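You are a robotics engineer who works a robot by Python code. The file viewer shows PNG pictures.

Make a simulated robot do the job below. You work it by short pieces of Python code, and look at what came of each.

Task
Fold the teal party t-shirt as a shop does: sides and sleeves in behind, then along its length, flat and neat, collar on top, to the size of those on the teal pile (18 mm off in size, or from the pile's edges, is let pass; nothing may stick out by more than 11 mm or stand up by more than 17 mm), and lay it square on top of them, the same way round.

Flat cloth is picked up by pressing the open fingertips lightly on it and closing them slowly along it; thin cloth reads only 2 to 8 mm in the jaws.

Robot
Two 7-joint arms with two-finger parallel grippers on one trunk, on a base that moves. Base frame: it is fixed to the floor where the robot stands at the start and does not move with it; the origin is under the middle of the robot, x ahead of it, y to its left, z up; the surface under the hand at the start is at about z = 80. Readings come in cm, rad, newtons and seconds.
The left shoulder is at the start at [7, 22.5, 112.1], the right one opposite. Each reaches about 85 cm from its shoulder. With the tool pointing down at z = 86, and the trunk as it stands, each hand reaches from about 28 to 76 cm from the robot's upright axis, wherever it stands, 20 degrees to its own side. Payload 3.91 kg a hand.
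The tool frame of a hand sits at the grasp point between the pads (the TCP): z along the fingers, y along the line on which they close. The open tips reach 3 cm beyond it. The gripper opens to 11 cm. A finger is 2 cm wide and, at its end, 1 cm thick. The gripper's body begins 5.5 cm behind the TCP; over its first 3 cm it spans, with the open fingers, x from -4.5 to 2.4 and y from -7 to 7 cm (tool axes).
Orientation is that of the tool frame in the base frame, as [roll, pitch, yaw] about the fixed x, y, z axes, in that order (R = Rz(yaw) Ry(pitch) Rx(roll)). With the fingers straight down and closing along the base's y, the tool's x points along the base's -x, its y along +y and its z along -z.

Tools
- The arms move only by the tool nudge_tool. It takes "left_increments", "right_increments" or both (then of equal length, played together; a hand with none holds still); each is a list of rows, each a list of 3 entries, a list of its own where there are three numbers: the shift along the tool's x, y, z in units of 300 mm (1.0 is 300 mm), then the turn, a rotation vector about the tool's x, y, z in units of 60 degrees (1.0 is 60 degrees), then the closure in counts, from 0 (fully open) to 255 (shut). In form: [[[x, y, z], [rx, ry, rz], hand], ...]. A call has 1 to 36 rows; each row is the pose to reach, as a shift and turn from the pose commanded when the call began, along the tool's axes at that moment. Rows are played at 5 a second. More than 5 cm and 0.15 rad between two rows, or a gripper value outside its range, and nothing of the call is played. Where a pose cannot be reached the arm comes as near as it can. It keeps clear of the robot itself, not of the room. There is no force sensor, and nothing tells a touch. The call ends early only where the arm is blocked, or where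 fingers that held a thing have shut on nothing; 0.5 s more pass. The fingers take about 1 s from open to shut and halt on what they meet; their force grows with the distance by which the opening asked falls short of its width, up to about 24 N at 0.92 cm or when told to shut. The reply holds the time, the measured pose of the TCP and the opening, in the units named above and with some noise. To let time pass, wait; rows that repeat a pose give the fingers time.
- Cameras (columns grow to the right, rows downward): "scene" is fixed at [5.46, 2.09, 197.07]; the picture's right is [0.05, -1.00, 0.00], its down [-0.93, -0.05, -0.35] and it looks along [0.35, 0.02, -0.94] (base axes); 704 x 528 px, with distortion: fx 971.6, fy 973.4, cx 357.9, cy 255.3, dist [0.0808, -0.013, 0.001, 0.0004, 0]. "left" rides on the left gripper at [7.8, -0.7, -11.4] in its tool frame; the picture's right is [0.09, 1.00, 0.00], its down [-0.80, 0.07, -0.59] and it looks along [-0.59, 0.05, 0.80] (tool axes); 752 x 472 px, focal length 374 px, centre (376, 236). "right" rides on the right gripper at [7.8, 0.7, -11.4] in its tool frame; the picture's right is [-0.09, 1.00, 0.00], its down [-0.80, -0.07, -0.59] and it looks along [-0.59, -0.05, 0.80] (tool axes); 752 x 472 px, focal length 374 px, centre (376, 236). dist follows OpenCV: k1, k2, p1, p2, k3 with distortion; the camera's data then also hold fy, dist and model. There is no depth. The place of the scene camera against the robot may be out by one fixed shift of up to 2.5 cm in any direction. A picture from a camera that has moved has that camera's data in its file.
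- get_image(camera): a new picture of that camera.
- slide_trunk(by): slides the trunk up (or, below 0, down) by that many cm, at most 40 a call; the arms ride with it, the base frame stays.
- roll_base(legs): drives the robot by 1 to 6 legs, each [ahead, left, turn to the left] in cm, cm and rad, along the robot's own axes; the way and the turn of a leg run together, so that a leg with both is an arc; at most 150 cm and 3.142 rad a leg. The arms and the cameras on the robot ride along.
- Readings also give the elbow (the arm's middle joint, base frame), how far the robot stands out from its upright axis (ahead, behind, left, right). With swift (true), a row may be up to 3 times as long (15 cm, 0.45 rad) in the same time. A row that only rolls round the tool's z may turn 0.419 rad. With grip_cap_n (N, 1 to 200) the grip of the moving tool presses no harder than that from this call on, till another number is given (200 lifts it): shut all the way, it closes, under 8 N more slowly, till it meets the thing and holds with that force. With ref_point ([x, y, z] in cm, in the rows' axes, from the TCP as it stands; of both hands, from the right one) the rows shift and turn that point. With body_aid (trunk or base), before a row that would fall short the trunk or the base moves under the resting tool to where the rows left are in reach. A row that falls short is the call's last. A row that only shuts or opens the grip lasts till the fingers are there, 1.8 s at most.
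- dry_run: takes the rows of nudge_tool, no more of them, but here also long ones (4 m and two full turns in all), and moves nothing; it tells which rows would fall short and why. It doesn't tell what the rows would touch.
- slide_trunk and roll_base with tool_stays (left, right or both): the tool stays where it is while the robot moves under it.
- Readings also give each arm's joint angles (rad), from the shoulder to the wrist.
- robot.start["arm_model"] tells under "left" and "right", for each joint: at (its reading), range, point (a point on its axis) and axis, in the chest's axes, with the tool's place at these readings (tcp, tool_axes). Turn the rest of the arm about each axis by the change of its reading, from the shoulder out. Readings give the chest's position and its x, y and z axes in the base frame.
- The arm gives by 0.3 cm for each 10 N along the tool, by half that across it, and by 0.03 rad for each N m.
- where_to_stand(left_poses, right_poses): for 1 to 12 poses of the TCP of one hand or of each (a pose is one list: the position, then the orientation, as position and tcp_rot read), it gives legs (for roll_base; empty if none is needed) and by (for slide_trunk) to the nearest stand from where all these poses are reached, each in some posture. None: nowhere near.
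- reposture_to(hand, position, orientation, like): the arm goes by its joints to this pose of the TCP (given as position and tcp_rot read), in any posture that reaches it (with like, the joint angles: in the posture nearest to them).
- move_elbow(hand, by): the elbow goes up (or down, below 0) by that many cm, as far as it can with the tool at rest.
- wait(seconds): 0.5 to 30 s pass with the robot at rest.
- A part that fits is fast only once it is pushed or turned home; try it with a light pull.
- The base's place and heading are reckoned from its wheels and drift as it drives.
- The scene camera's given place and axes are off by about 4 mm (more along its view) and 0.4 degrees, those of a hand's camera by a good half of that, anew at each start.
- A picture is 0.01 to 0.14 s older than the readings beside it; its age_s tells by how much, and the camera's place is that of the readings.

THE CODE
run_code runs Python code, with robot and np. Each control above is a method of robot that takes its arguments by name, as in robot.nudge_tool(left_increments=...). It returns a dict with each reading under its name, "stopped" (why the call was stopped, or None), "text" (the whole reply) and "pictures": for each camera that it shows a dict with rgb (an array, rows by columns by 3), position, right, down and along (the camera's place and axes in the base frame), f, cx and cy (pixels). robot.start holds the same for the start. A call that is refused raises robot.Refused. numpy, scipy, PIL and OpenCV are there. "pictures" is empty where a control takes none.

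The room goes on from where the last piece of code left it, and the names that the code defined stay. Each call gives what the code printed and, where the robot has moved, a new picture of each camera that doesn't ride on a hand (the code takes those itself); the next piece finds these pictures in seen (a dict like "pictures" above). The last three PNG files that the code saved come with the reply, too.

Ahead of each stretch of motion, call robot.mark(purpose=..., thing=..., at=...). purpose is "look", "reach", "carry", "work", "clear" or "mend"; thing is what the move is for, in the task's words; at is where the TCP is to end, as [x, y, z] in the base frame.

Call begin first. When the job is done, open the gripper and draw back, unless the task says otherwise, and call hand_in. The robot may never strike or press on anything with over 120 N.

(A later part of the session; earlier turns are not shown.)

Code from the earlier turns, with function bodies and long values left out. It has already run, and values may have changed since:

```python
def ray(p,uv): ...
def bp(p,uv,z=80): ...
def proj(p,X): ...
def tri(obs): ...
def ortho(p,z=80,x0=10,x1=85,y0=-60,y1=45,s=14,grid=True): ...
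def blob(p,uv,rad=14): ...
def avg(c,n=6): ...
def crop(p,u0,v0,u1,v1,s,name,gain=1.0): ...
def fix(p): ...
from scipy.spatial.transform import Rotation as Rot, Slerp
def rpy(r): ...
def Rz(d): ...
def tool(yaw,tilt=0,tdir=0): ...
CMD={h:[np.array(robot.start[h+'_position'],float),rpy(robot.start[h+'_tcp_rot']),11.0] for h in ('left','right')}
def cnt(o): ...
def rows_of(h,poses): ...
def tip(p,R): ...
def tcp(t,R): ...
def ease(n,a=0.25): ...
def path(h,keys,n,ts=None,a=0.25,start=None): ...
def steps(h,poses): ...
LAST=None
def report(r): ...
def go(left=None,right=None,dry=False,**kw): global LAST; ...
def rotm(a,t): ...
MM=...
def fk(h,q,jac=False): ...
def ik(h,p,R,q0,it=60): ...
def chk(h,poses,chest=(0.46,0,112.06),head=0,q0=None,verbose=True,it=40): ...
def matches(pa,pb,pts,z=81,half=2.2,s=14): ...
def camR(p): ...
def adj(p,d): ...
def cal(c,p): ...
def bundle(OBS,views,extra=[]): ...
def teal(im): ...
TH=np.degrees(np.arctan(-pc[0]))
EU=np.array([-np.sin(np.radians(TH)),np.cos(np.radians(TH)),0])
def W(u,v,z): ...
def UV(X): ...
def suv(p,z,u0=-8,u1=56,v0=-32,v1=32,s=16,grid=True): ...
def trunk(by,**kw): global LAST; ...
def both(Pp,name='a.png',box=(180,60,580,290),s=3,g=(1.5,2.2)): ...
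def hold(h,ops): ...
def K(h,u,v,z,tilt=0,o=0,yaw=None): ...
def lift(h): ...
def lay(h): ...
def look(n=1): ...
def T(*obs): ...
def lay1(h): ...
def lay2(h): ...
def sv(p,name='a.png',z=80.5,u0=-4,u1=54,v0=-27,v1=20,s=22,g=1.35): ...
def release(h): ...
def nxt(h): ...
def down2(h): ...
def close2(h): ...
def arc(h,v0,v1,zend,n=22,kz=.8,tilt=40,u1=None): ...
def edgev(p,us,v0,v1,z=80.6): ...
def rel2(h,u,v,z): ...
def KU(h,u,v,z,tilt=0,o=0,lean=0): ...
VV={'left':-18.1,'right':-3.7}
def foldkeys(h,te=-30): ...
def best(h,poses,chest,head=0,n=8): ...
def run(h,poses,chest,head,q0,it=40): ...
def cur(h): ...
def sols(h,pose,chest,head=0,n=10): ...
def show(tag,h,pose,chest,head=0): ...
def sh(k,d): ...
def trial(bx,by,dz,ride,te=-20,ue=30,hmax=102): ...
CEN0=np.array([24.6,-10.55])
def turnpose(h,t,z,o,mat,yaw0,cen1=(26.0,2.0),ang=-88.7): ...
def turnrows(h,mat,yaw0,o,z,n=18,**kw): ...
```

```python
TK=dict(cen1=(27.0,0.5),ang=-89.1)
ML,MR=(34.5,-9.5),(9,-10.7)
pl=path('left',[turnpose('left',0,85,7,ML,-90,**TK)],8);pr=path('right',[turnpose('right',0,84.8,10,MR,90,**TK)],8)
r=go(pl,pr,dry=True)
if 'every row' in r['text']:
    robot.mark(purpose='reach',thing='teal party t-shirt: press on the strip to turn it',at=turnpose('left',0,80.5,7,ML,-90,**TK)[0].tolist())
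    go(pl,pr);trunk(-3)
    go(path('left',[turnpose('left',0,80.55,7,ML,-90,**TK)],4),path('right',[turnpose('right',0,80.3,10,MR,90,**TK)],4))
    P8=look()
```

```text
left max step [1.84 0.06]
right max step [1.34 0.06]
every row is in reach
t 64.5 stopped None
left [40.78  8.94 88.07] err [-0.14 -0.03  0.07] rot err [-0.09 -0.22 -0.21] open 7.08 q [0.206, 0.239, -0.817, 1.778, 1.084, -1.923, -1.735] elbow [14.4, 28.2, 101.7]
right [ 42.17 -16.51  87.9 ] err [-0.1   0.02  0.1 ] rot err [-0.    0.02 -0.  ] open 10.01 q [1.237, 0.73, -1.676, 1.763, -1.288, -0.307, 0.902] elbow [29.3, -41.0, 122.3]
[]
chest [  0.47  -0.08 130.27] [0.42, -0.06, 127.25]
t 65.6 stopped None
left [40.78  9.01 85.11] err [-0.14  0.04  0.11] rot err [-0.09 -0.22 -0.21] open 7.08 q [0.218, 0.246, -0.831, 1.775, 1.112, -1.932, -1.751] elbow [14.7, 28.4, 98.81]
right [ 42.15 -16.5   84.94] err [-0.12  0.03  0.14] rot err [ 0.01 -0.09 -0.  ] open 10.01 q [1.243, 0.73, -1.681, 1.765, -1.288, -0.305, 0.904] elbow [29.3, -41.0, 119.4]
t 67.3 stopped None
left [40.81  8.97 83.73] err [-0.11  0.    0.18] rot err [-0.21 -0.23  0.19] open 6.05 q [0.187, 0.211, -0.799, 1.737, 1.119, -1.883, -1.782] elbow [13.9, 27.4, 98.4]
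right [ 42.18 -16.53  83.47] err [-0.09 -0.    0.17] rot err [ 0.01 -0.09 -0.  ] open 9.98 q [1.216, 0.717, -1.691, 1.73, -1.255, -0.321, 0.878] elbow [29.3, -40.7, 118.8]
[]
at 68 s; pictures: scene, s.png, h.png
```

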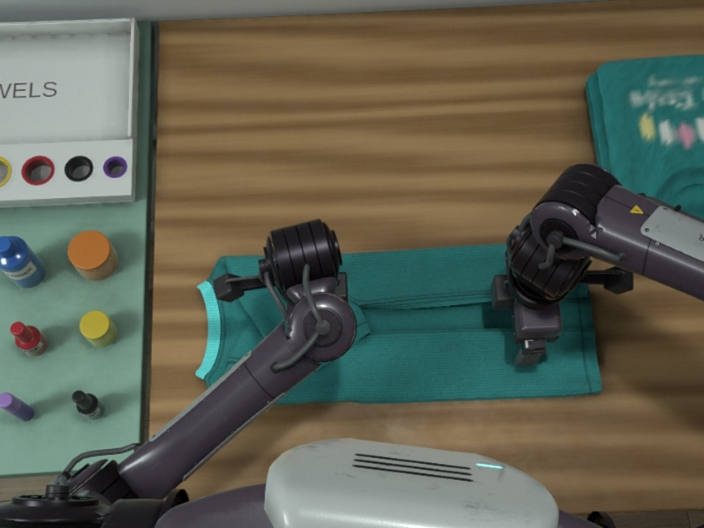

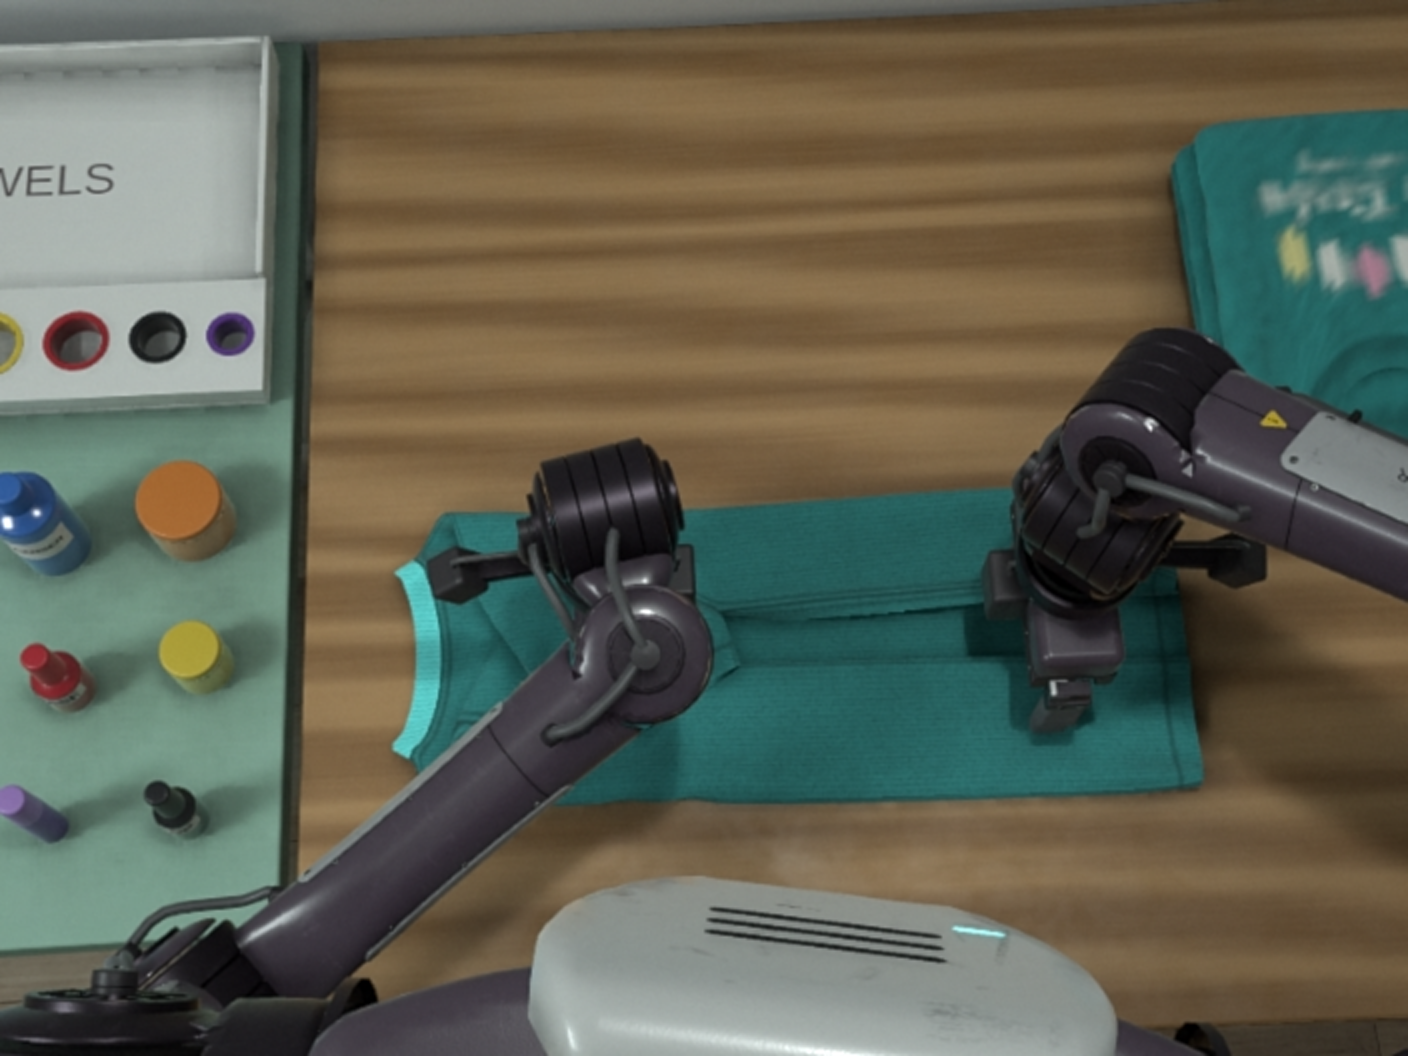

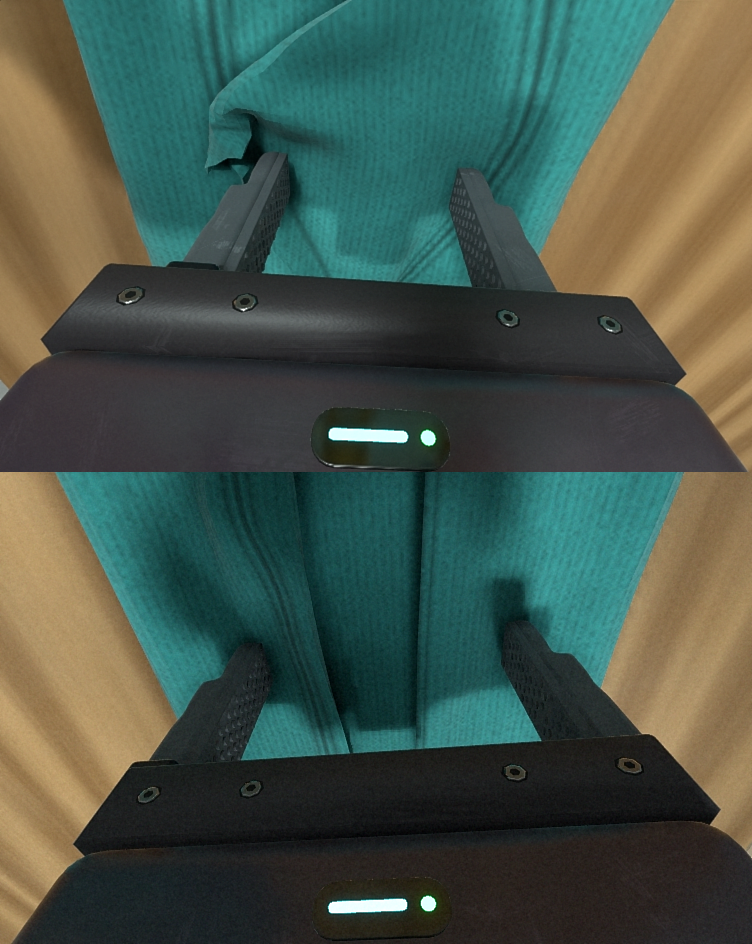

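```python
ts=[0]+list(ease(24,.25))
A={'left':[turnpose('left',t,80.4,7,ML,-90,**TK) for t in ts],'right':[turnpose('right',t,80.15,10,MR,90,**TK) for t in ts]}
r=go(A['left'],A['right'],dry=True)
if 'every row' in r['text']:
    robot.mark(purpose='work',thing='teal party t-shirt: turn the strip on the table',at=A['left'][-1][0].tolist())
    go(A['left'],A['right']);print(LAST['chest position'])
    P8=look()
```

```text
left max step [1.34 0.08]
right max step [1.36 0.08]
every row is in reach
t 73.1 stopped None
left [61.51  2.58 83.68] err [-0.06 -0.02  0.28] rot err [ 0.18  0.19 -0.14] open 6.94 q [0.724, -0.225, -0.258, 0.766, -0.112, -1.52, -2.574] elbow [27.8, 15.3, 106.7]
right [35.98  0.89 83.46] err [-0.12  0.04  0.31] rot err [-0.22  0.09 -0.11] open 9.98 q [1.192, 0.216, -1.73, 1.641, -1.358, -0.387, 2.869] elbow [34.5, -27.0, 116.0]
[]
[0.42, -0.03, 127.25]
at 73 s; pictures: scene, s.png, h.png
```

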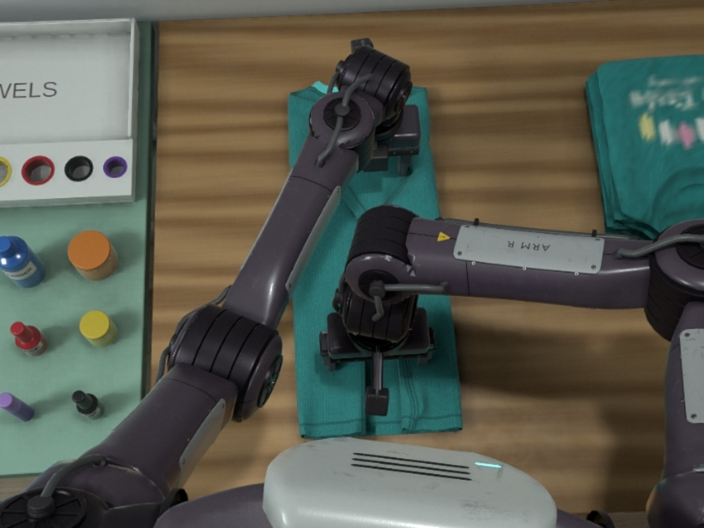

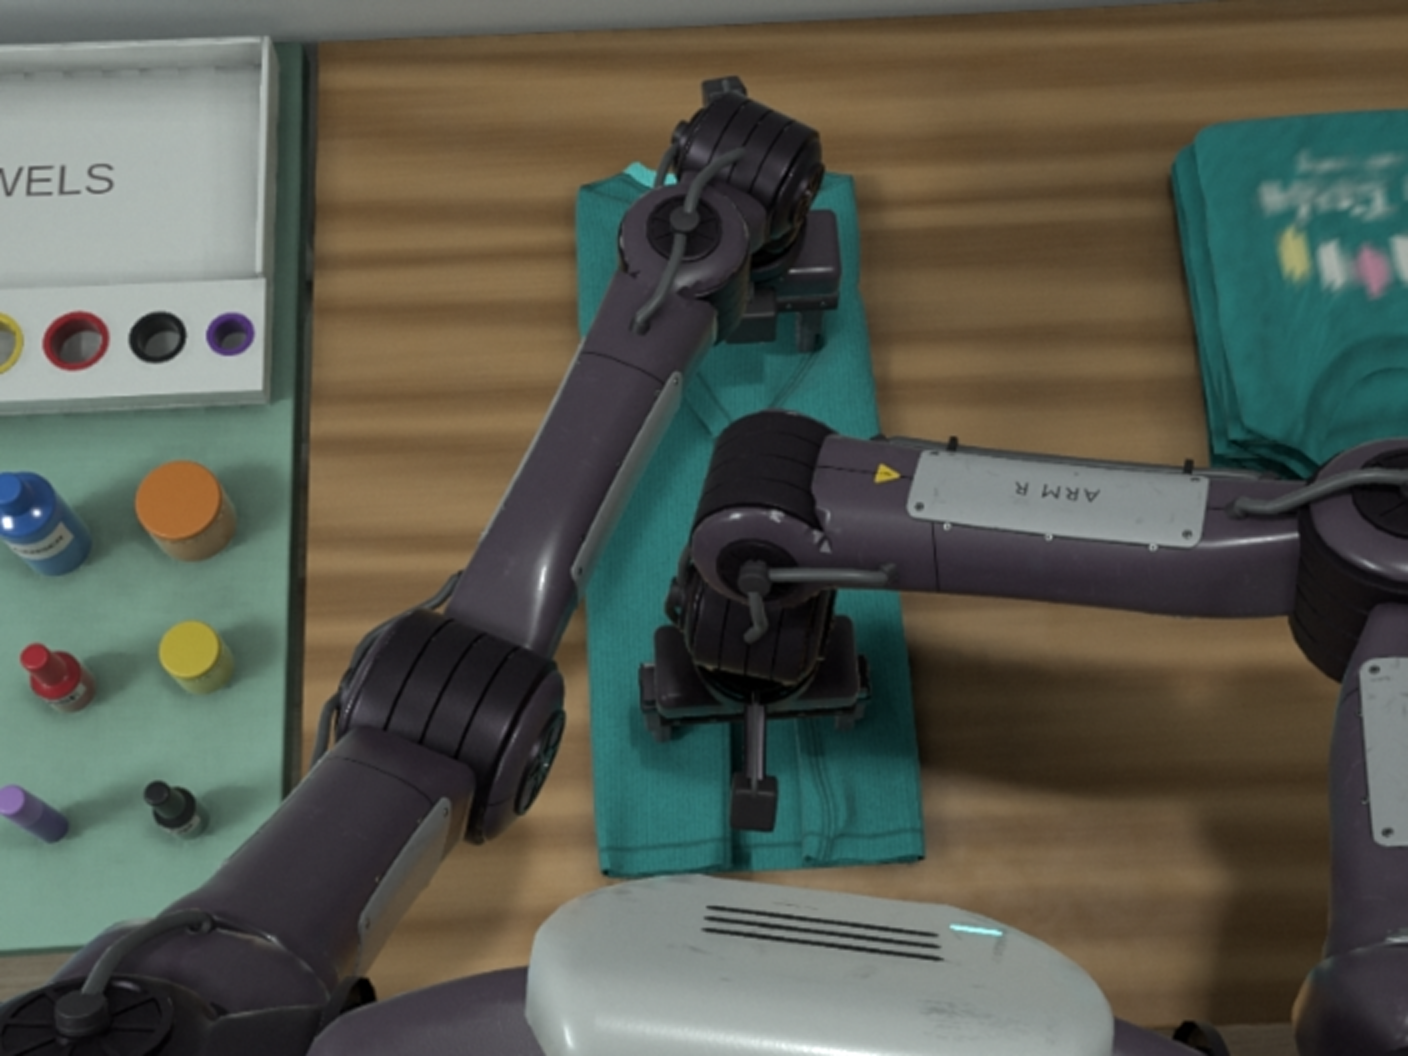

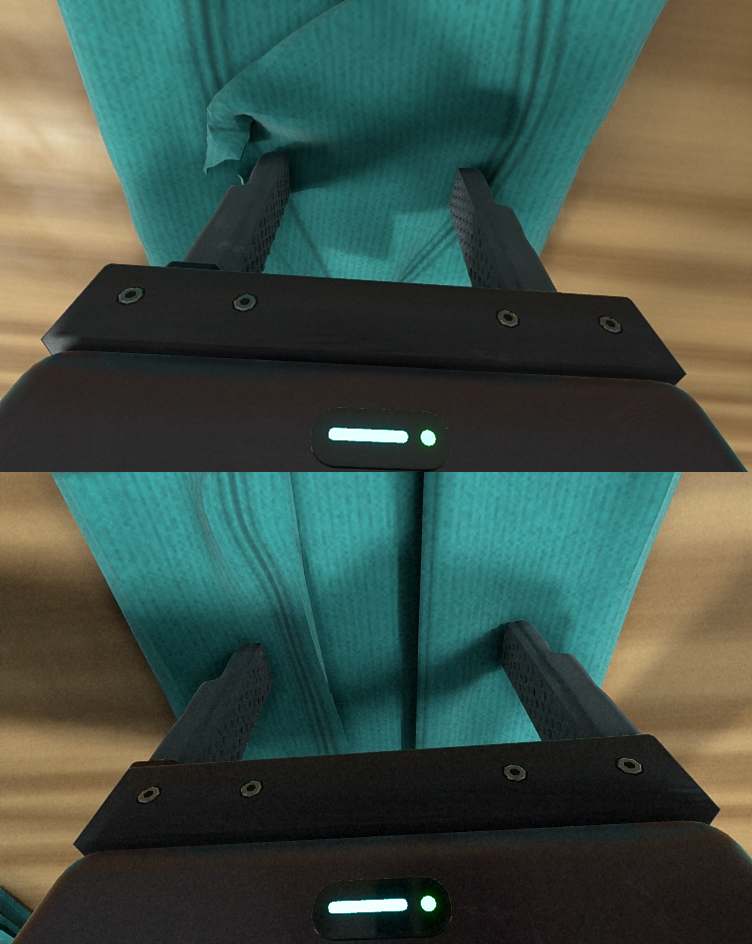

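```python
C8={c:cal(c,avg(c,3)) for c in ('scene',)};sv(C8['scene'],'a.png',u0=8,u1=46,v0=-30,v1=30,s=18)
UH={'left':34.4,'right':19.7}
def trial(bx,dz=0,t0=0,tl=10,te=-12,ve=3,hmax=105,verbose=True):
    A={}
    for h in CMD:
        u=UH[h];d=np.array((bx,0,dz))
        ks=[sh(k,d) for k in [K(h,u,-21.7,86,t0,3),K(h,u,-21.7,80.2,t0,3),K(h,u,-21.7,92,tl/2),K(h,u,-21.7,hmax,tl),K(h,u,-8,97,0),K(h,u,ve,83,te),K(h,u,ve+4,87,0),K(h,u,-17,87,20),K(h,u,-17,81,25)]]
        a=path(h,[(CMD[h][0]+[0,0,5],CMD[h][1],5)],2,a=.05);a+=path(h,ks[:1],8,start=a[-1],a=.05)
        for k in ks[1:]: a+=path(h,[k],3,start=a[-1],a=.05)
        A[h]=a
    r=robot.dry_run(left_increments=rows_of('left',A['left']),right_increments=rows_of('right',A['right']));print((bx,dz,t0,tl,te,ve),r['text'],'\n')
for a in [(-10,0),(-10,0,0,25),(-13,0,0,25,0),(-10,4,0,25,0)]: trial(*a)
for h in CMD:
    for k in [K(h,UH[h],-21.7,80.2,0),K(h,UH[h],-21.7,105,10),K(h,UH[h],3,83,-12)]: show('',h,k,(-9.6,0,127.3))
```

```text
(-10, 0, 0, 10, -12, 3) left hand would fall short: row 16, 17, 18, 19, 20, 21, 22, 23, 24 (row 16: joint 6 at its end (1 is at the shoulder); short by 1.0 cm and 0.0 rad; the last pose is in reach with the trunk moved by -25.0 cm; with body_aid the robot looks for a place from which the rows are in reach)
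right hand would fall short: row 24, 25, 26, 27, 28 (row 24: joint 3 at its end (1 is at the shoulder); short by 0.8 cm and 0.0 rad; another posture of the arm reaches the last pose; with body_aid the robot looks for a place from which the rows are in reach) 

(-10, 0, 0, 25, -12, 3) left hand would fall short: row 18, 19, 20, 21, 22, 23, 24 (row 18: joint 6 at its end (1 is at the shoulder); short by 3.8 cm and 0.07 rad; the last pose is in reach with the trunk moved by -25.0 cm; with body_aid the robot looks for a place from which the rows are in reach)
right hand would fall short: row 24, 25, 26, 27, 28 (row 24: joint 3 at its end (1 is at the shoulder); short by 0.8 cm and 0.0 rad; another posture of the arm reaches the last pose; with body_aid the robot looks for a place from which the rows are in reach) 

(-13, 0, 0, 25, 0, 3) left hand would fall short: row 18, 19, 20, 21, 22, 23, 28 (row 18: joint 6 at its end (1 is at the shoulder); short by 2.8 cm and 0.052 rad; the last pose is in reach with the trunk moved by -25.0 cm; with body_aid the robot looks for a place from which the rows are in reach)
right hand would fall short: row 25, 26, 27, 28, 29 (row 25: joint 3 at its end (1 is at the shoulder); short by 5.3 cm and 0.0 rad; another posture of the arm reaches the last pose; with body_aid the robot looks for a place from which the rows are in reach) 

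(-10, 4, 0, 25, 0, 3) left hand would fall short: row 19, 20, 21, 22 (row 19: joint 6 at its end (1 is at the shoulder); short by 1.0 cm and 0.017 rad; the last pose is in reach with the trunk moved by -30.0 cm; with body_aid the robot looks for a place from which the rows are in reach)
right hand would fall short: row 25, 26, 27, 28 (row 25: joint 3 at its end (1 is at the shoulder); short by 3.0 cm and 0.0 rad; another posture of the arm reaches the last pose; with body_aid the robot looks for a place from which the rows are in reach) 

 l (-9.6, 0, 127.3) 0 m0.40 j5 [1.5, 0.4, -2.1, 1.8, -1.1, -0.2, 1.4] e[25.0, 32.0, 123.0] | m0.24 j6 [-0.1, 0.0, -0.4, 1.8, -0.1, -1.8, -1.0] e[-4.0, 22.0, 97.0]
 l (-9.6, 0, 127.3) 0 m0.29 j4 [2.3, 0.4, -2.1, 2.2, -1.1, 0.3, 1.8] e[18.0, 33.0, 146.0]
 l (-9.6, 0, 127.3) 0 m0.13 j4 [1.1, -0.2, -0.0, 0.2, -0.0, -1.5, -1.3] e[24.0, 17.0, 116.0]
 r (-9.6, 0, 127.3) 0 m0.40 j5 [1.5, 0.4, -2.0, 1.7, -1.1, -0.2, 1.2] e[25.0, -32.0, 123.0] | m0.24 j6 [-0.0, -0.0, -0.4, 1.8, -0.2, -1.8, -1.1] e[-2.0, -21.0, 97.0]
 r (-9.6, 0, 127.3) 0 m0.35 j4 [2.3, 0.4, -2.0, 2.2, -1.1, 0.3, 1.6] e[19.0, -34.0, 144.0]
 r (-9.6, 0, 127.3) 0 none
at 73 s; pictures: scene, a.png
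```

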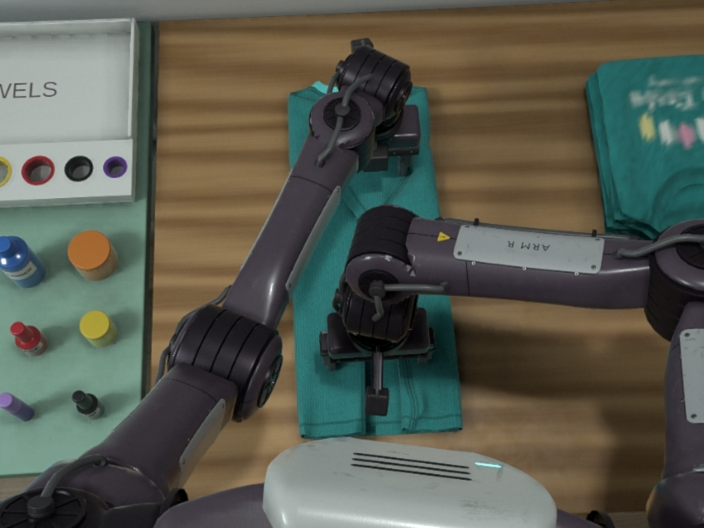

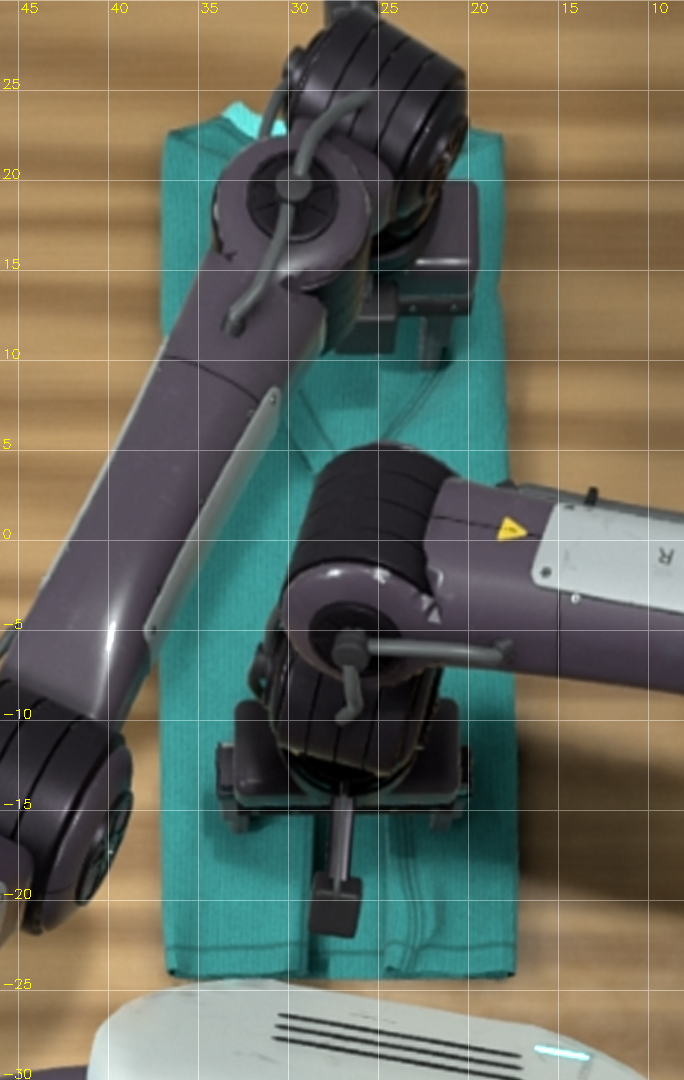

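```python
def selfmotion(h,pose,chest,q0,head=0,step=.06,n=150):
    m=MM[h];lo,hi=m['rng'].T;p=Rz(-head).apply(pose[0]-np.array(chest));R=Rz(-head)*pose[1];Rm=R.as_matrix()
    q0,e,_,_=ik(h,p,R,q0,80)
    if e>.1: return None
    res=[]
    for sg in (1,-1):
        q=q0.copy();prev=None;tr=[]
        for i in range(n):
            _,_,J,_=fk(h,q,True);nv=np.linalg.svd(J)[2][-1]
            if prev is None: nv=nv*sg*np.sign(nv[2]+1e-9)
            elif nv@prev<0: nv=-nv
            prev=nv;q=q+step*nv
            for _ in range(3):
                pp,RR,J,pts=fk(h,q,True);q=q+np.linalg.pinv(J)@np.r_[p-pp,20*Rot.from_matrix(Rm@RR.T).as_rotvec()]
            if (q<lo).any() or (q>hi).any(): break
            tr.append((q.copy(),Rz(head).apply(pts[3])+chest))
        res.append(tr)
    return res[1][::-1]+res[0]
ch=np.array([.42,0,127.25])
for pos,tl in [((33,10,88),0),((38,12,90),0),((45,14,90),0),((52,16,90),0),((38,12,90),20),((45,14,90),25)]:
    tr=selfmotion('left',(np.array(pos,float),tool(-84,tl,TH)),ch,[.1,.1,-.5,1.7,.2,-1.8,-1.2])
    print(pos,tl)
    if tr:
        for q,e in tr[::max(1,len(tr)//7)]+tr[-1:]: print('    ',q,e.round(0))
for h in CMD:
    for k in [K(h,UH[h],-21.8,80.2,0),K(h,UH[h],-19,92,0),K(h,UH[h],-14,105,5),K(h,UH[h],7,83,-12)]: show('',h,k,ch)
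```

```text
(33, 10, 88) 0
     [ 0.15  0.46 -0.99  2.09  1.1  -2.   -1.51] [ 12.  34. 100.]
     [ 0.02  0.39 -0.83  2.11  0.84 -1.95 -1.41] [ 9. 33. 99.]
     [-0.1   0.31 -0.68  2.13  0.57 -1.91 -1.29] [ 6. 31. 98.]
     [-0.19  0.2  -0.53  2.15  0.24 -1.89 -1.13] [ 3. 28. 98.]
     [-0.25  0.1  -0.42  2.15 -0.04 -1.88 -1.  ] [ 1. 25. 98.]
     [-0.29 -0.02 -0.31  2.14 -0.33 -1.89 -0.86] [ 0. 21. 98.]
     [-0.31 -0.15 -0.2   2.13 -0.62 -1.92 -0.73] [-0. 18. 98.]
     [-0.3  -0.29 -0.09  2.11 -0.9  -1.96 -0.6 ] [ 0. 14. 99.]
     [-0.29 -0.39 -0.01  2.09 -1.09 -2.   -0.53] [  1.  11. 100.]
(38, 12, 90) 0
     [ 0.05  0.29 -0.62  2.04  0.67 -2.   -1.46] [10. 30. 98.]
     [-0.01  0.22 -0.53  2.05  0.49 -1.98 -1.38] [ 9. 28. 98.]
     [-0.07  0.13 -0.43  2.06  0.25 -1.96 -1.26] [ 7. 26. 97.]
     [-0.1   0.06 -0.35  2.07  0.06 -1.96 -1.17] [ 6. 24. 97.]
     [-0.12 -0.02 -0.27  2.07 -0.13 -1.96 -1.08] [ 5. 21. 97.]
     [-0.14 -0.1  -0.2   2.06 -0.32 -1.97 -0.98] [ 5. 19. 97.]
     [-0.14 -0.18 -0.12  2.05 -0.51 -1.98 -0.89] [ 5. 17. 98.]
     [-0.14 -0.25 -0.07  2.04 -0.65 -2.   -0.83] [ 5. 15. 98.]
(45, 14, 90) 0
     [ 0.22  0.21 -0.54  1.81  0.75 -2.01 -1.66] [15. 28. 99.]
     [ 0.17  0.15 -0.45  1.83  0.56 -1.98 -1.56] [14. 26. 98.]
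     [ 0.13  0.1  -0.37  1.84  0.37 -1.96 -1.46] [13. 25. 98.]
     [ 0.1   0.02 -0.27  1.85  0.14 -1.95 -1.32] [12. 23. 98.]
     [ 0.08 -0.04 -0.2   1.85 -0.05 -1.95 -1.22] [12. 21. 98.]
     [ 0.08 -0.1  -0.12  1.85 -0.24 -1.95 -1.11] [11. 19. 98.]
     [ 0.08 -0.17 -0.05  1.84 -0.43 -1.97 -1.  ] [11. 17. 98.]
     [ 0.09 -0.23  0.03  1.83 -0.62 -1.99 -0.9 ] [12. 16. 98.]
     [ 0.1  -0.27  0.07  1.82 -0.71 -2.   -0.85] [12. 15. 99.]
(52, 16, 90) 0
     [ 0.45  0.17 -0.55  1.49  1.01 -2.   -1.98] [ 21.  26. 101.]
     [ 0.38  0.11 -0.42  1.54  0.74 -1.95 -1.8 ] [ 20.  25. 100.]
     [ 0.33  0.06 -0.31  1.58  0.46 -1.92 -1.62] [ 19.  24. 100.]
     [ 0.3  -0.01 -0.19  1.6   0.13 -1.9  -1.41] [18. 22. 99.]
     [ 0.29 -0.08 -0.08  1.6  -0.15 -1.9  -1.23] [18. 20. 99.]
     [ 0.3  -0.14  0.03  1.58 -0.43 -1.92 -1.04] [ 18.  18. 100.]
     [ 0.33 -0.21  0.14  1.55 -0.71 -1.95 -0.86] [ 19.  17. 100.]
     [ 0.38 -0.28  0.26  1.5  -0.98 -2.   -0.69] [ 20.  15. 101.]
     [ 0.38 -0.28  0.26  1.5  -0.98 -2.   -0.69] [ 20.  15. 101.]
(38, 12, 90) 20
     [ 0.37  0.59 -1.26  2.12  1.45 -1.76 -1.62] [ 17.  38. 103.]
     [ 0.17  0.56 -1.04  2.16  1.12 -1.69 -1.47] [ 13.  37. 102.]
     [ 0.01  0.52 -0.85  2.2   0.76 -1.64 -1.28] [  9.  36. 101.]
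     [-0.1   0.46 -0.68  2.22  0.39 -1.62 -1.07] [  6.  35. 100.]
     [-0.19  0.37 -0.51  2.22 -0.04 -1.61 -0.82] [ 4. 32. 99.]
     [-0.22  0.26 -0.37  2.22 -0.42 -1.62 -0.6 ] [ 3. 30. 98.]
     [-0.22  0.14 -0.25  2.19 -0.81 -1.65 -0.37] [ 2. 26. 98.]
     [-0.2  -0.02 -0.14  2.16 -1.19 -1.7  -0.17] [ 3. 22. 98.]
     [-0.19 -0.14 -0.05  2.13 -1.43 -1.76 -0.07] [ 3. 18. 98.]
(45, 14, 90) 25
     [ 0.18  0.34 -0.83  1.96  1.43 -1.58 -2.03] [14. 31. 99.]
     [ 0.08  0.34 -0.73  2.01  1.07 -1.54 -1.76] [11. 31. 99.]
     [ 0.    0.34 -0.62  2.05  0.71 -1.53 -1.48] [ 9. 31. 99.]
     [-0.05  0.32 -0.52  2.07  0.33 -1.52 -1.21] [ 7. 31. 99.]
     [-0.08  0.29 -0.4   2.08 -0.09 -1.52 -0.9 ] [ 7. 30. 98.]
     [-0.07  0.25 -0.31  2.06 -0.47 -1.52 -0.62] [ 7. 29. 98.]
     [-0.04  0.2  -0.23  2.03 -0.84 -1.53 -0.34] [ 8. 28. 98.]
     [ 0.01  0.14 -0.16  1.99 -1.22 -1.55 -0.06] [ 9. 26. 98.]
     [ 0.05  0.08 -0.12  1.95 -1.45 -1.58  0.11] [11. 25. 98.]
 l [  0.42   0.   127.25] 0 m0.37 j5 [1.4, 0.4, -2.1, 2.0, -1.1, -0.4, 1.7] e[35.0, 33.0, 122.0] | m0.29 j6 [-0.3, 0.2, -0.5, 2.1, -0.1, -1.7, -0.8] e[-1.0, 27.0, 99.0]
 l [  0.42   0.   127.25] 0 m0.28 j4 [1.9, 0.4, -2.1, 2.2, -1.1, -0.0, 1.8] e[34.0, 33.0, 135.0]
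 l [  0.42   0.   127.25] 0 m0.26 j4 [2.3, 0.5, -2.1, 2.3, -1.1, 0.4, 1.8] e[28.0, 34.0, 145.0]
 l [  0.42   0.   127.25] 0 m0.19 j6 [0.7, -0.2, -0.2, 0.9, 0.3, -1.8, -1.5] e[27.0, 18.0, 105.0] | m0.19 j6 [0.7, -0.2, 0.0, 0.9, -0.5, -1.8, -0.9] e[27.0, 17.0, 106.0]
 r [  0.42   0.   127.25] 0 m0.38 j5 [1.4, 0.4, -2.1, 2.0, -1.1, -0.3, 1.5] e[35.0, -32.0, 122.0] | m0.27 j6 [-0.3, 0.1, -0.5, 2.1, -0.1, -1.7, -1.0] e[-0.0, -26.0, 98.0]
 r [  0.42   0.   127.25] 0 m0.34 j4 [1.9, 0.4, -2.1, 2.2, -1.1, 0.0, 1.6] e[34.0, -32.0, 135.0]
 r [  0.42   0.   127.25] 0 m0.34 j4 [2.3, 0.4, -2.0, 2.2, -1.1, 0.4, 1.6] e[29.0, -33.0, 145.0]
 r [  0.42   0.   127.25] 0 m0.17 j2 [0.9, -0.2, -0.1, 0.6, -0.5, -1.7, -0.9] e[31.0, -16.0, 110.0] | m0.15 j2 [0.8, -0.3, -0.2, 0.7, 0.0, -1.7, -1.4] e[29.0, -15.0, 109.0]
at 73 s; pictures: none, as the robot has not moved
```

```python
qa=ik('left',np.array([60,4,91.])-ch,tool(-170),cur('left'))[0];qb=sols('left',(np.array([31,9,90.]),tool(-84)),ch)[0][0]
print(qa,qb)
for t in np.linspace(0,1,9):
    p,R,pts=fk('left',qa+(qb-qa)*t);print(round(t,2),p+ch,'z axis',R[:,2],'elbow',(pts[3]+ch).round(0))
for pos,tl,az in [((31,9,86.5),0,0),((31,9,87),15,-40),((31,9,87),25,-40),((33,10,87),30,-40),((36,12,87),30,-30),((31,9,86.5),20,-70)]:
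    tr=selfmotion('left',(np.array(pos,float),tool(-84,tl,az)),ch,[.1,.1,-.5,1.7,.2,-1.8,-1.2])
    if tr: print(pos,tl,az,len(tr),tr[0][0],tr[0][1].round(0),tr[-1][0],'max j5 %.2f'%max(q[4] for q,e in tr),'min j6 %.2f'%min(q[5] for q,e in tr))
```

```text
[ 0.67 -0.22 -0.16  1.05 -0.39 -1.76 -2.32] [ 1.69  0.45 -2.12  2.17 -1.09 -0.18  1.75]
0.0 [60.  4. 91.] z axis [ 0. -0. -1.] elbow [ 27.  16. 106.]
0.12 [ 66.34   0.24 102.  ] z axis [ 0.44  0.01 -0.9 ] elbow [ 29.  18. 108.]
0.25 [ 67.14  -6.05 111.33] z axis [ 0.72 -0.1  -0.69] elbow [ 32.  20. 111.]
0.38 [ 63.32 -12.85 115.99] z axis [ 0.81 -0.29 -0.52] elbow [ 34.  22. 114.]
0.5 [ 56.92 -17.55 114.8 ] z axis [ 0.74 -0.47 -0.48] elbow [ 35.  24. 117.]
0.62 [ 49.97 -17.94 108.85] z axis [ 0.59 -0.55 -0.58] elbow [ 36.  27. 120.]
0.75 [ 43.53 -13.   100.81] z axis [ 0.41 -0.49 -0.77] elbow [ 36.  29. 123.]
0.88 [37.5  -3.33 93.75] z axis [ 0.22 -0.28 -0.93] elbow [ 36.  32. 127.]
1.0 [31.  9. 90.] z axis [ 0.  0. -1.] elbow [ 35.  34. 130.]
(31, 9, 86.5) 0 0 54 [ 0.23  0.5  -1.17  2.07  1.29 -2.   -1.54] [ 14.  35. 101.] [-0.35 -0.38 -0.03  2.08 -1.2  -1.97 -0.4 ] max j5 1.29 min j6 -2.00
(31, 9, 87) 15 -40 60 [-0.13  0.36 -0.89  2.19  1.42 -1.63 -1.93] [ 5. 32. 99.] [-0.42 -0.3   0.04  2.19 -1.43 -1.63 -0.23] max j5 1.42 min j6 -1.63
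(31, 9, 87) 25 -40 119 [-0.68 -0.4  -0.38  2.29  0.87 -1.24 -2.38] [ -9.  10. 105.] [ 1.75  0.53 -2.56  2.32 -0.35 -0.71  1.41] max j5 0.87 min j6 -1.28
(33, 10, 87) 30 -40 92 [ 1.67  0.74 -2.55  2.3  -0.2  -0.72  1.08] [ 30.  42. 128.] [-0.72 -0.4  -0.05  2.3  -0.31 -1.24 -1.44] max j5 -0.20 min j6 -1.24
(36, 12, 87) 30 -30 97 [ 1.72  0.73 -2.55  2.26 -0.26 -0.73  1.12] [ 30.  42. 129.] [-0.64 -0.39 -0.11  2.26  0.08 -1.22 -1.77] max j5 0.08 min j6 -1.22
(31, 9, 86.5) 20 -70 37 [-0.28  0.1  -0.58  2.16  1.42 -1.71 -2.3 ] [ 0. 24. 98.] [-0.59 -0.39 -0.05  2.24 -0.36 -1.58 -1.29] max j5 1.42 min j6 -1.71
at 73 s; pictures: none, as the robot has not moved
```

```python
pl=path('left',[(CMD['left'][0]+[0,0,3],CMD['left'][1],7),(np.array([54,8,90.]),tool(-140,10,-20),5),(np.array([35.5,12,87.5]),tool(-90+TH,30,-30),3.6)],20,ts=np.array([.12,.45,1]),a=.2)
pr=path('right',[(CMD['right'][0]+[0,0,3],CMD['right'][1],10),(np.array([35,-5,89.]),tool(40),7),K('right',19.9,-21.5,85.5,0,3.6)],20,ts=np.array([.12,.45,1]),a=.2)
r=go(pl,pr,dry=True)
if 'every row' in r['text'] and max(steps('left',pl)[1],steps('right',pr)[1])<.15:
    robot.mark(purpose='reach',thing='teal party t-shirt: hem corners',at=K('left',34.4,-21.8,80.2)[0].tolist())
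    go(pl,pr)
    P9=look(2);C9={c:cal(c,P9[c]) for c in P9};sv(C9['scene'],'s.png',u0=8,u1=46,v0=-30,v1=30,s=18)
```

```text
left max step [2.3  0.11]
right max step [1.62 0.11]
left hand would fall short: row 17, 18, 19, 20 (row 17: the arm would meet the robot's body; short by 2.2 cm and 0.105 rad; another posture of the arm reaches the last pose; with body_aid the robot looks for a place from which the rows are in reach)
at 73 s; pictures: scene
```

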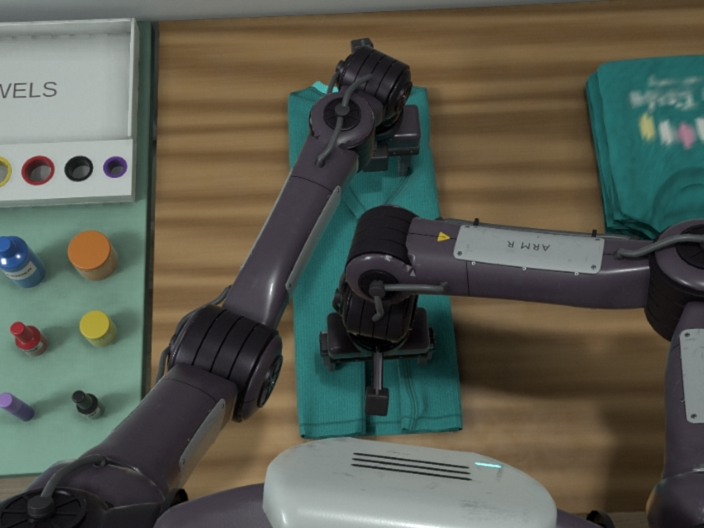

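```python
for pos,tl,az in [((40,13,87.5),30,-30),((44,14,87.5),30,-30),((44,14,87.5),35,-25),((48,14,87),35,-25),((52,13,87),35,-20),((42,16,87.5),30,-25)]:
    k=(np.array(pos,float),tool(-90+TH,tl,az),3.6)
    tr=selfmotion('left',k,ch,[.1,.1,-.5,1.7,.2,-1.5,-1.2])
    pl=path('left',[(CMD['left'][0]+[0,0,3],CMD['left'][1],7),(np.array([57,7,89.]),tool(-145,12,-20),5),k],20,ts=np.array([.15,.45,1]),a=.2)
    r=robot.dry_run(left_increments=rows_of('left',pl),right_increments=rows_of('right',pr))
    print(pos,tl,az,len(tr),tr[0][0],tr[-1][0],'max j5 %.2f'%max(q[4] for q,e in tr),'min j6 %.2f'%min(q[5] for q,e in tr),r['text'][:110])
```

```text
(40, 13, 87.5) 30 -30 102 [-0.46 -0.4  -0.04  2.18  0.08 -1.3  -1.78] [ 1.79  0.72 -2.56  2.18 -0.29 -0.6   1.14] max j5 0.08 min j6 -1.30 left hand would fall short: row 15, 16, 17, 18, 19, 20 (row 15: the arm would meet the robot's body; short by 
(44, 14, 87.5) 30 -30 102 [-0.3  -0.4   0.05  2.08  0.04 -1.35 -1.76] [ 1.8   0.72 -2.53  2.07 -0.3  -0.49  1.13] max j5 0.04 min j6 -1.35 left hand would fall short: row 14, 15, 16, 17, 18, 19, 20 (row 14: the arm would meet the robot's body; short
(44, 14, 87.5) 35 -25 90 [ 1.76  0.74 -2.55  2.1  -0.19 -0.62  1.03] [-0.36 -0.39  0.08  2.1  -0.2  -1.21 -1.57] max j5 -0.19 min j6 -1.21 left hand would fall short: row 13, 14, 15, 16, 17, 18, 19, 20 (row 13: the arm would meet the robot's body; s
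(48, 14, 87) 35 -25 91 [ 1.77  0.66 -2.55  1.97 -0.2  -0.52  1.09] [-0.22 -0.4   0.11  1.98 -0.09 -1.22 -1.67] max j5 -0.09 min j6 -1.22 left hand would fall short: row 13, 14, 15, 16, 17, 18, 19, 20 (row 13: the arm would meet the robot's body; s
(52, 13, 87) 35 -20 93 [ 1.78  0.52 -2.54  1.85 -0.27 -0.48  1.21] [-0.09 -0.4   0.03  1.85  0.26 -1.17 -1.92] max j5 0.26 min j6 -1.19 every row is in reach
(42, 16, 87.5) 30 -25 101 [-0.38 -0.4   0.07  2.15 -0.01 -1.31 -1.76] [ 1.79  0.82 -2.54  2.14 -0.32 -0.57  1.05] max j5 -0.01 min j6 -1.31 left hand would fall short: row 15, 16, 17, 18, 19, 20 (row 15: the arm would meet the robot's body; short by
at 73 s; pictures: scene
```

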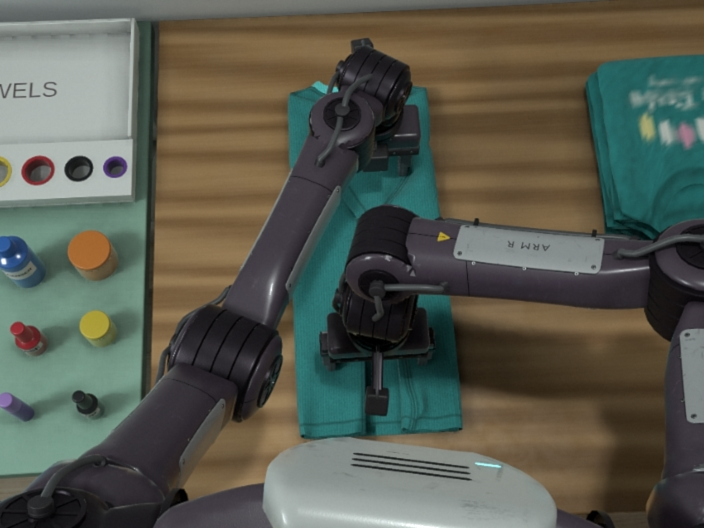

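```python
k=(np.array([52,13,87.]),tool(-90+TH,35,-20),3.6)
pl=path('left',[(CMD['left'][0]+[0,0,3],CMD['left'][1],7),(np.array([57,7,89.]),tool(-145,12,-20),5),k],20,ts=np.array([.15,.45,1]),a=.2)
print(steps('left',pl),steps('right',pr),min(tip(p,R)[2] for p,R,o in pl[5:]))
robot.mark(purpose='reach',thing='teal party t-shirt: hem corners',at=K('left',34.4,-21.8,80.2)[0].tolist())
go(pl,pr)
r=robot.move_elbow(hand='left',by=25);LAST=r;report(r)
P9=look(2);C9={c:cal(c,P9[c]) for c in P9};sv(C9['scene'],'s.png',u0=8,u1=46,v0=-30,v1=30,s=18)
```

```text
(np.float64(1.7392630624851386), 0.12326759320117518) (np.float64(1.6205211681934262), 0.10642259485912282) 84.54254386713302
t 78.4 stopped None
left [51.92 13.04 87.09] err [-0.08  0.04  0.09] rot err [ 0.03  0.07 -0.05] open 3.5 q [-0.108, -0.15, -0.038, 1.874, -0.152, -1.19, -1.337] elbow [5.8, 17.9, 97.6]
right [30.28 -6.78 88.55] err [-0.15 -0.02  0.05] rot err [ 0.24 -0.07  0.06] open 3.55 q [1.588, 0.393, -2.058, 2.135, -1.147, -0.241, 1.585] elbow [35.4, -32.4, 126.8]
[]
t 81.2 stopped None
left [51.91 13.14 87.09] err [-0.09  0.14  0.09] rot err [0.03 0.07 0.07] open 3.5 q [0.867, 0.876, -1.349, 1.847, -0.635, -0.702, 0.545] elbow [23.1, 44.3, 114.2]
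right [30.36 -6.63 88.61] err [-0.07  0.13  0.11] rot err [ 0.12 -0.08 -0.  ] open 3.55 q [1.588, 0.391, -2.056, 2.133, -1.147, -0.241, 1.588] elbow [35.4, -32.3, 126.9]
at 81 s; pictures: scene, h.png, s.png
```

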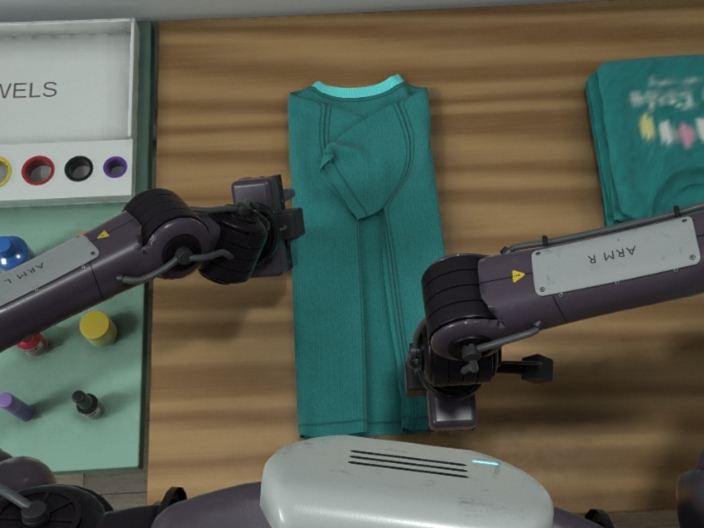

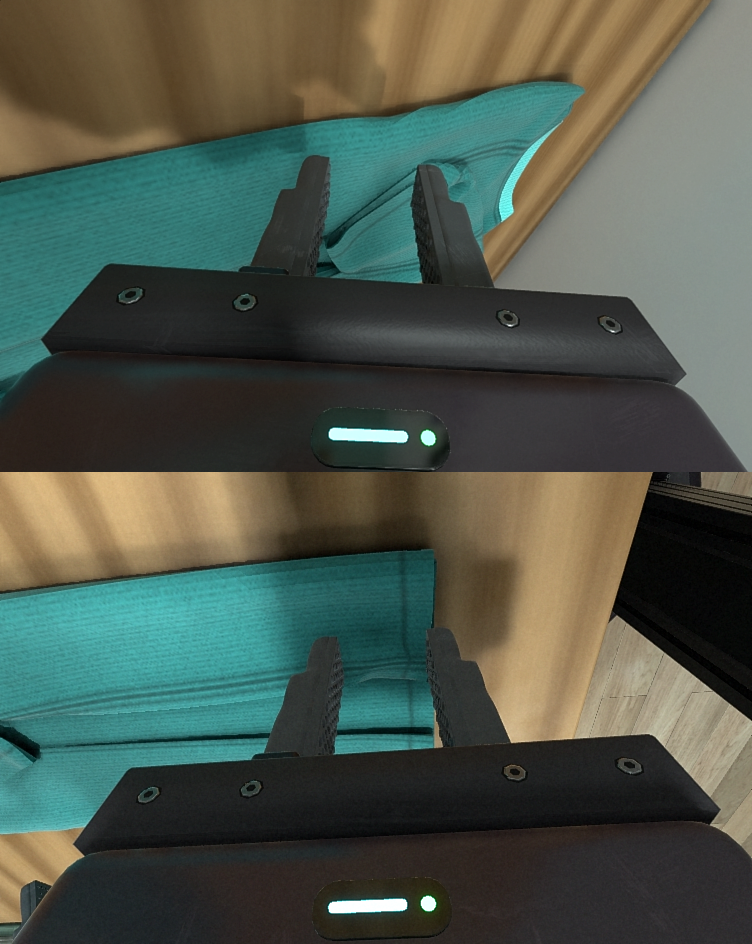

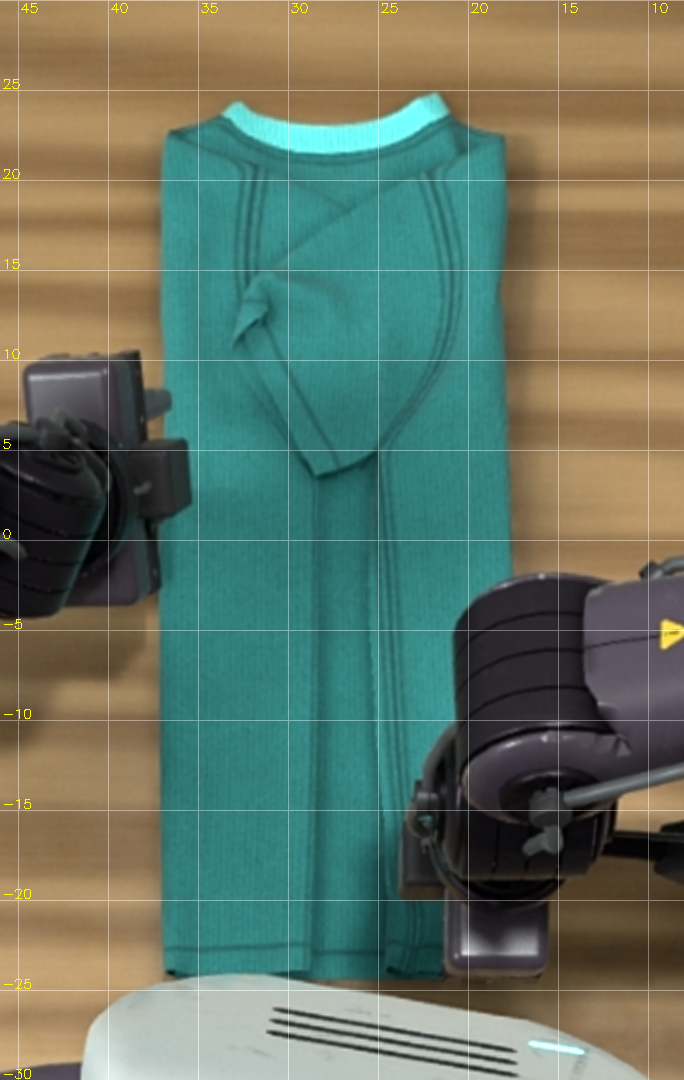

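```python
crop(P9['right'],560,0,752,280,4,'a.png',4.0)
for uv in [(611,143),(751,258),(650,14),(751,47)]:
    o=np.array(C9['right']['position']);d=ray(C9['right'],uv)[0]
    print(uv,[ (o+d*(y-o[1])/d[1]).round(1).tolist() for y in (-8,-4,0,4,8,12)])
print('hem corner R',UV(bp(C9['right'],[(433,78)],80.5)),UV(bp(C9['right'],[(435,262)],80.4)))
UH={'left':34.3,'right':20.0};VP=-24.25+.75+1.8
def foldrows(h,ve=7,te=-12): 
    u=UH[h];return [K(h,u,VP,80.2,0,3),K(h,u,-19.5,92,0),K(h,u,-14,105,5),K(h,u,-2,96,0),K(h,u,ve,83,te),K(h,u,ve+4,87,0),K(h,u,-13,87,20),K(h,u,-13,81,25)]
A={}
for h in CMD:
    a=path(h,[K(h,UH[h],VP,84,0,3.6)],10,a=.05)
    for k in foldrows(h): a+=path(h,[k],3,start=a[-1],a=.05)
    A[h]=a
print(robot.dry_run(left_increments=rows_of('left',A['left']),right_increments=rows_of('right',A['right']))['text'])
```

```text
(611, 143) [[20.8, -8.0, 84.9], [14.4, -4.0, 75.2], [8.0, 0.0, 65.5], [1.6, 4.0, 55.8], [-4.8, 8.0, 46.2], [-11.2, 12.0, 36.5]]
(751, 258) [[20.9, -8.0, 92.4], [14.6, -4.0, 87.6], [8.2, 0.0, 82.8], [1.9, 4.0, 77.9], [-4.4, 8.0, 73.1], [-10.7, 12.0, 68.3]]
(650, 14) [[-8.4, -8.0, 37.8], [-33.6, -4.0, -2.2], [-58.8, 0.0, -42.1], [-83.9, 4.0, -82.1], [-109.1, 8.0, -122.0], [-134.2, 12.0, -162.0]]
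(751, 47) [[-3.1, -8.0, 62.5], [-24.8, -4.0, 38.5], [-46.6, 0.0, 14.5], [-68.3, 4.0, -9.6], [-90.0, 8.0, -33.6], [-111.7, 12.0, -57.7]]
hem corner R [[ 17.46 -24.25]] [[ 29.57 -24.4 ]]
left hand would fall short: row 25, 26, 27 (row 25: the arm would meet the other arm; short by 2.7 cm and 0.035 rad; another posture of the arm reaches the last pose; with body_aid the robot looks for a place from which the rows are in reach)
right hand would fall short: row 25, 26 (row 25: joint 3 at its end (1 is at the shoulder); short by 1.7 cm and 0.017 rad; another posture of the arm reaches the last pose; with body_aid the robot looks for a place from which the rows are in reach)
at 81 s; pictures: scene, a.png
```

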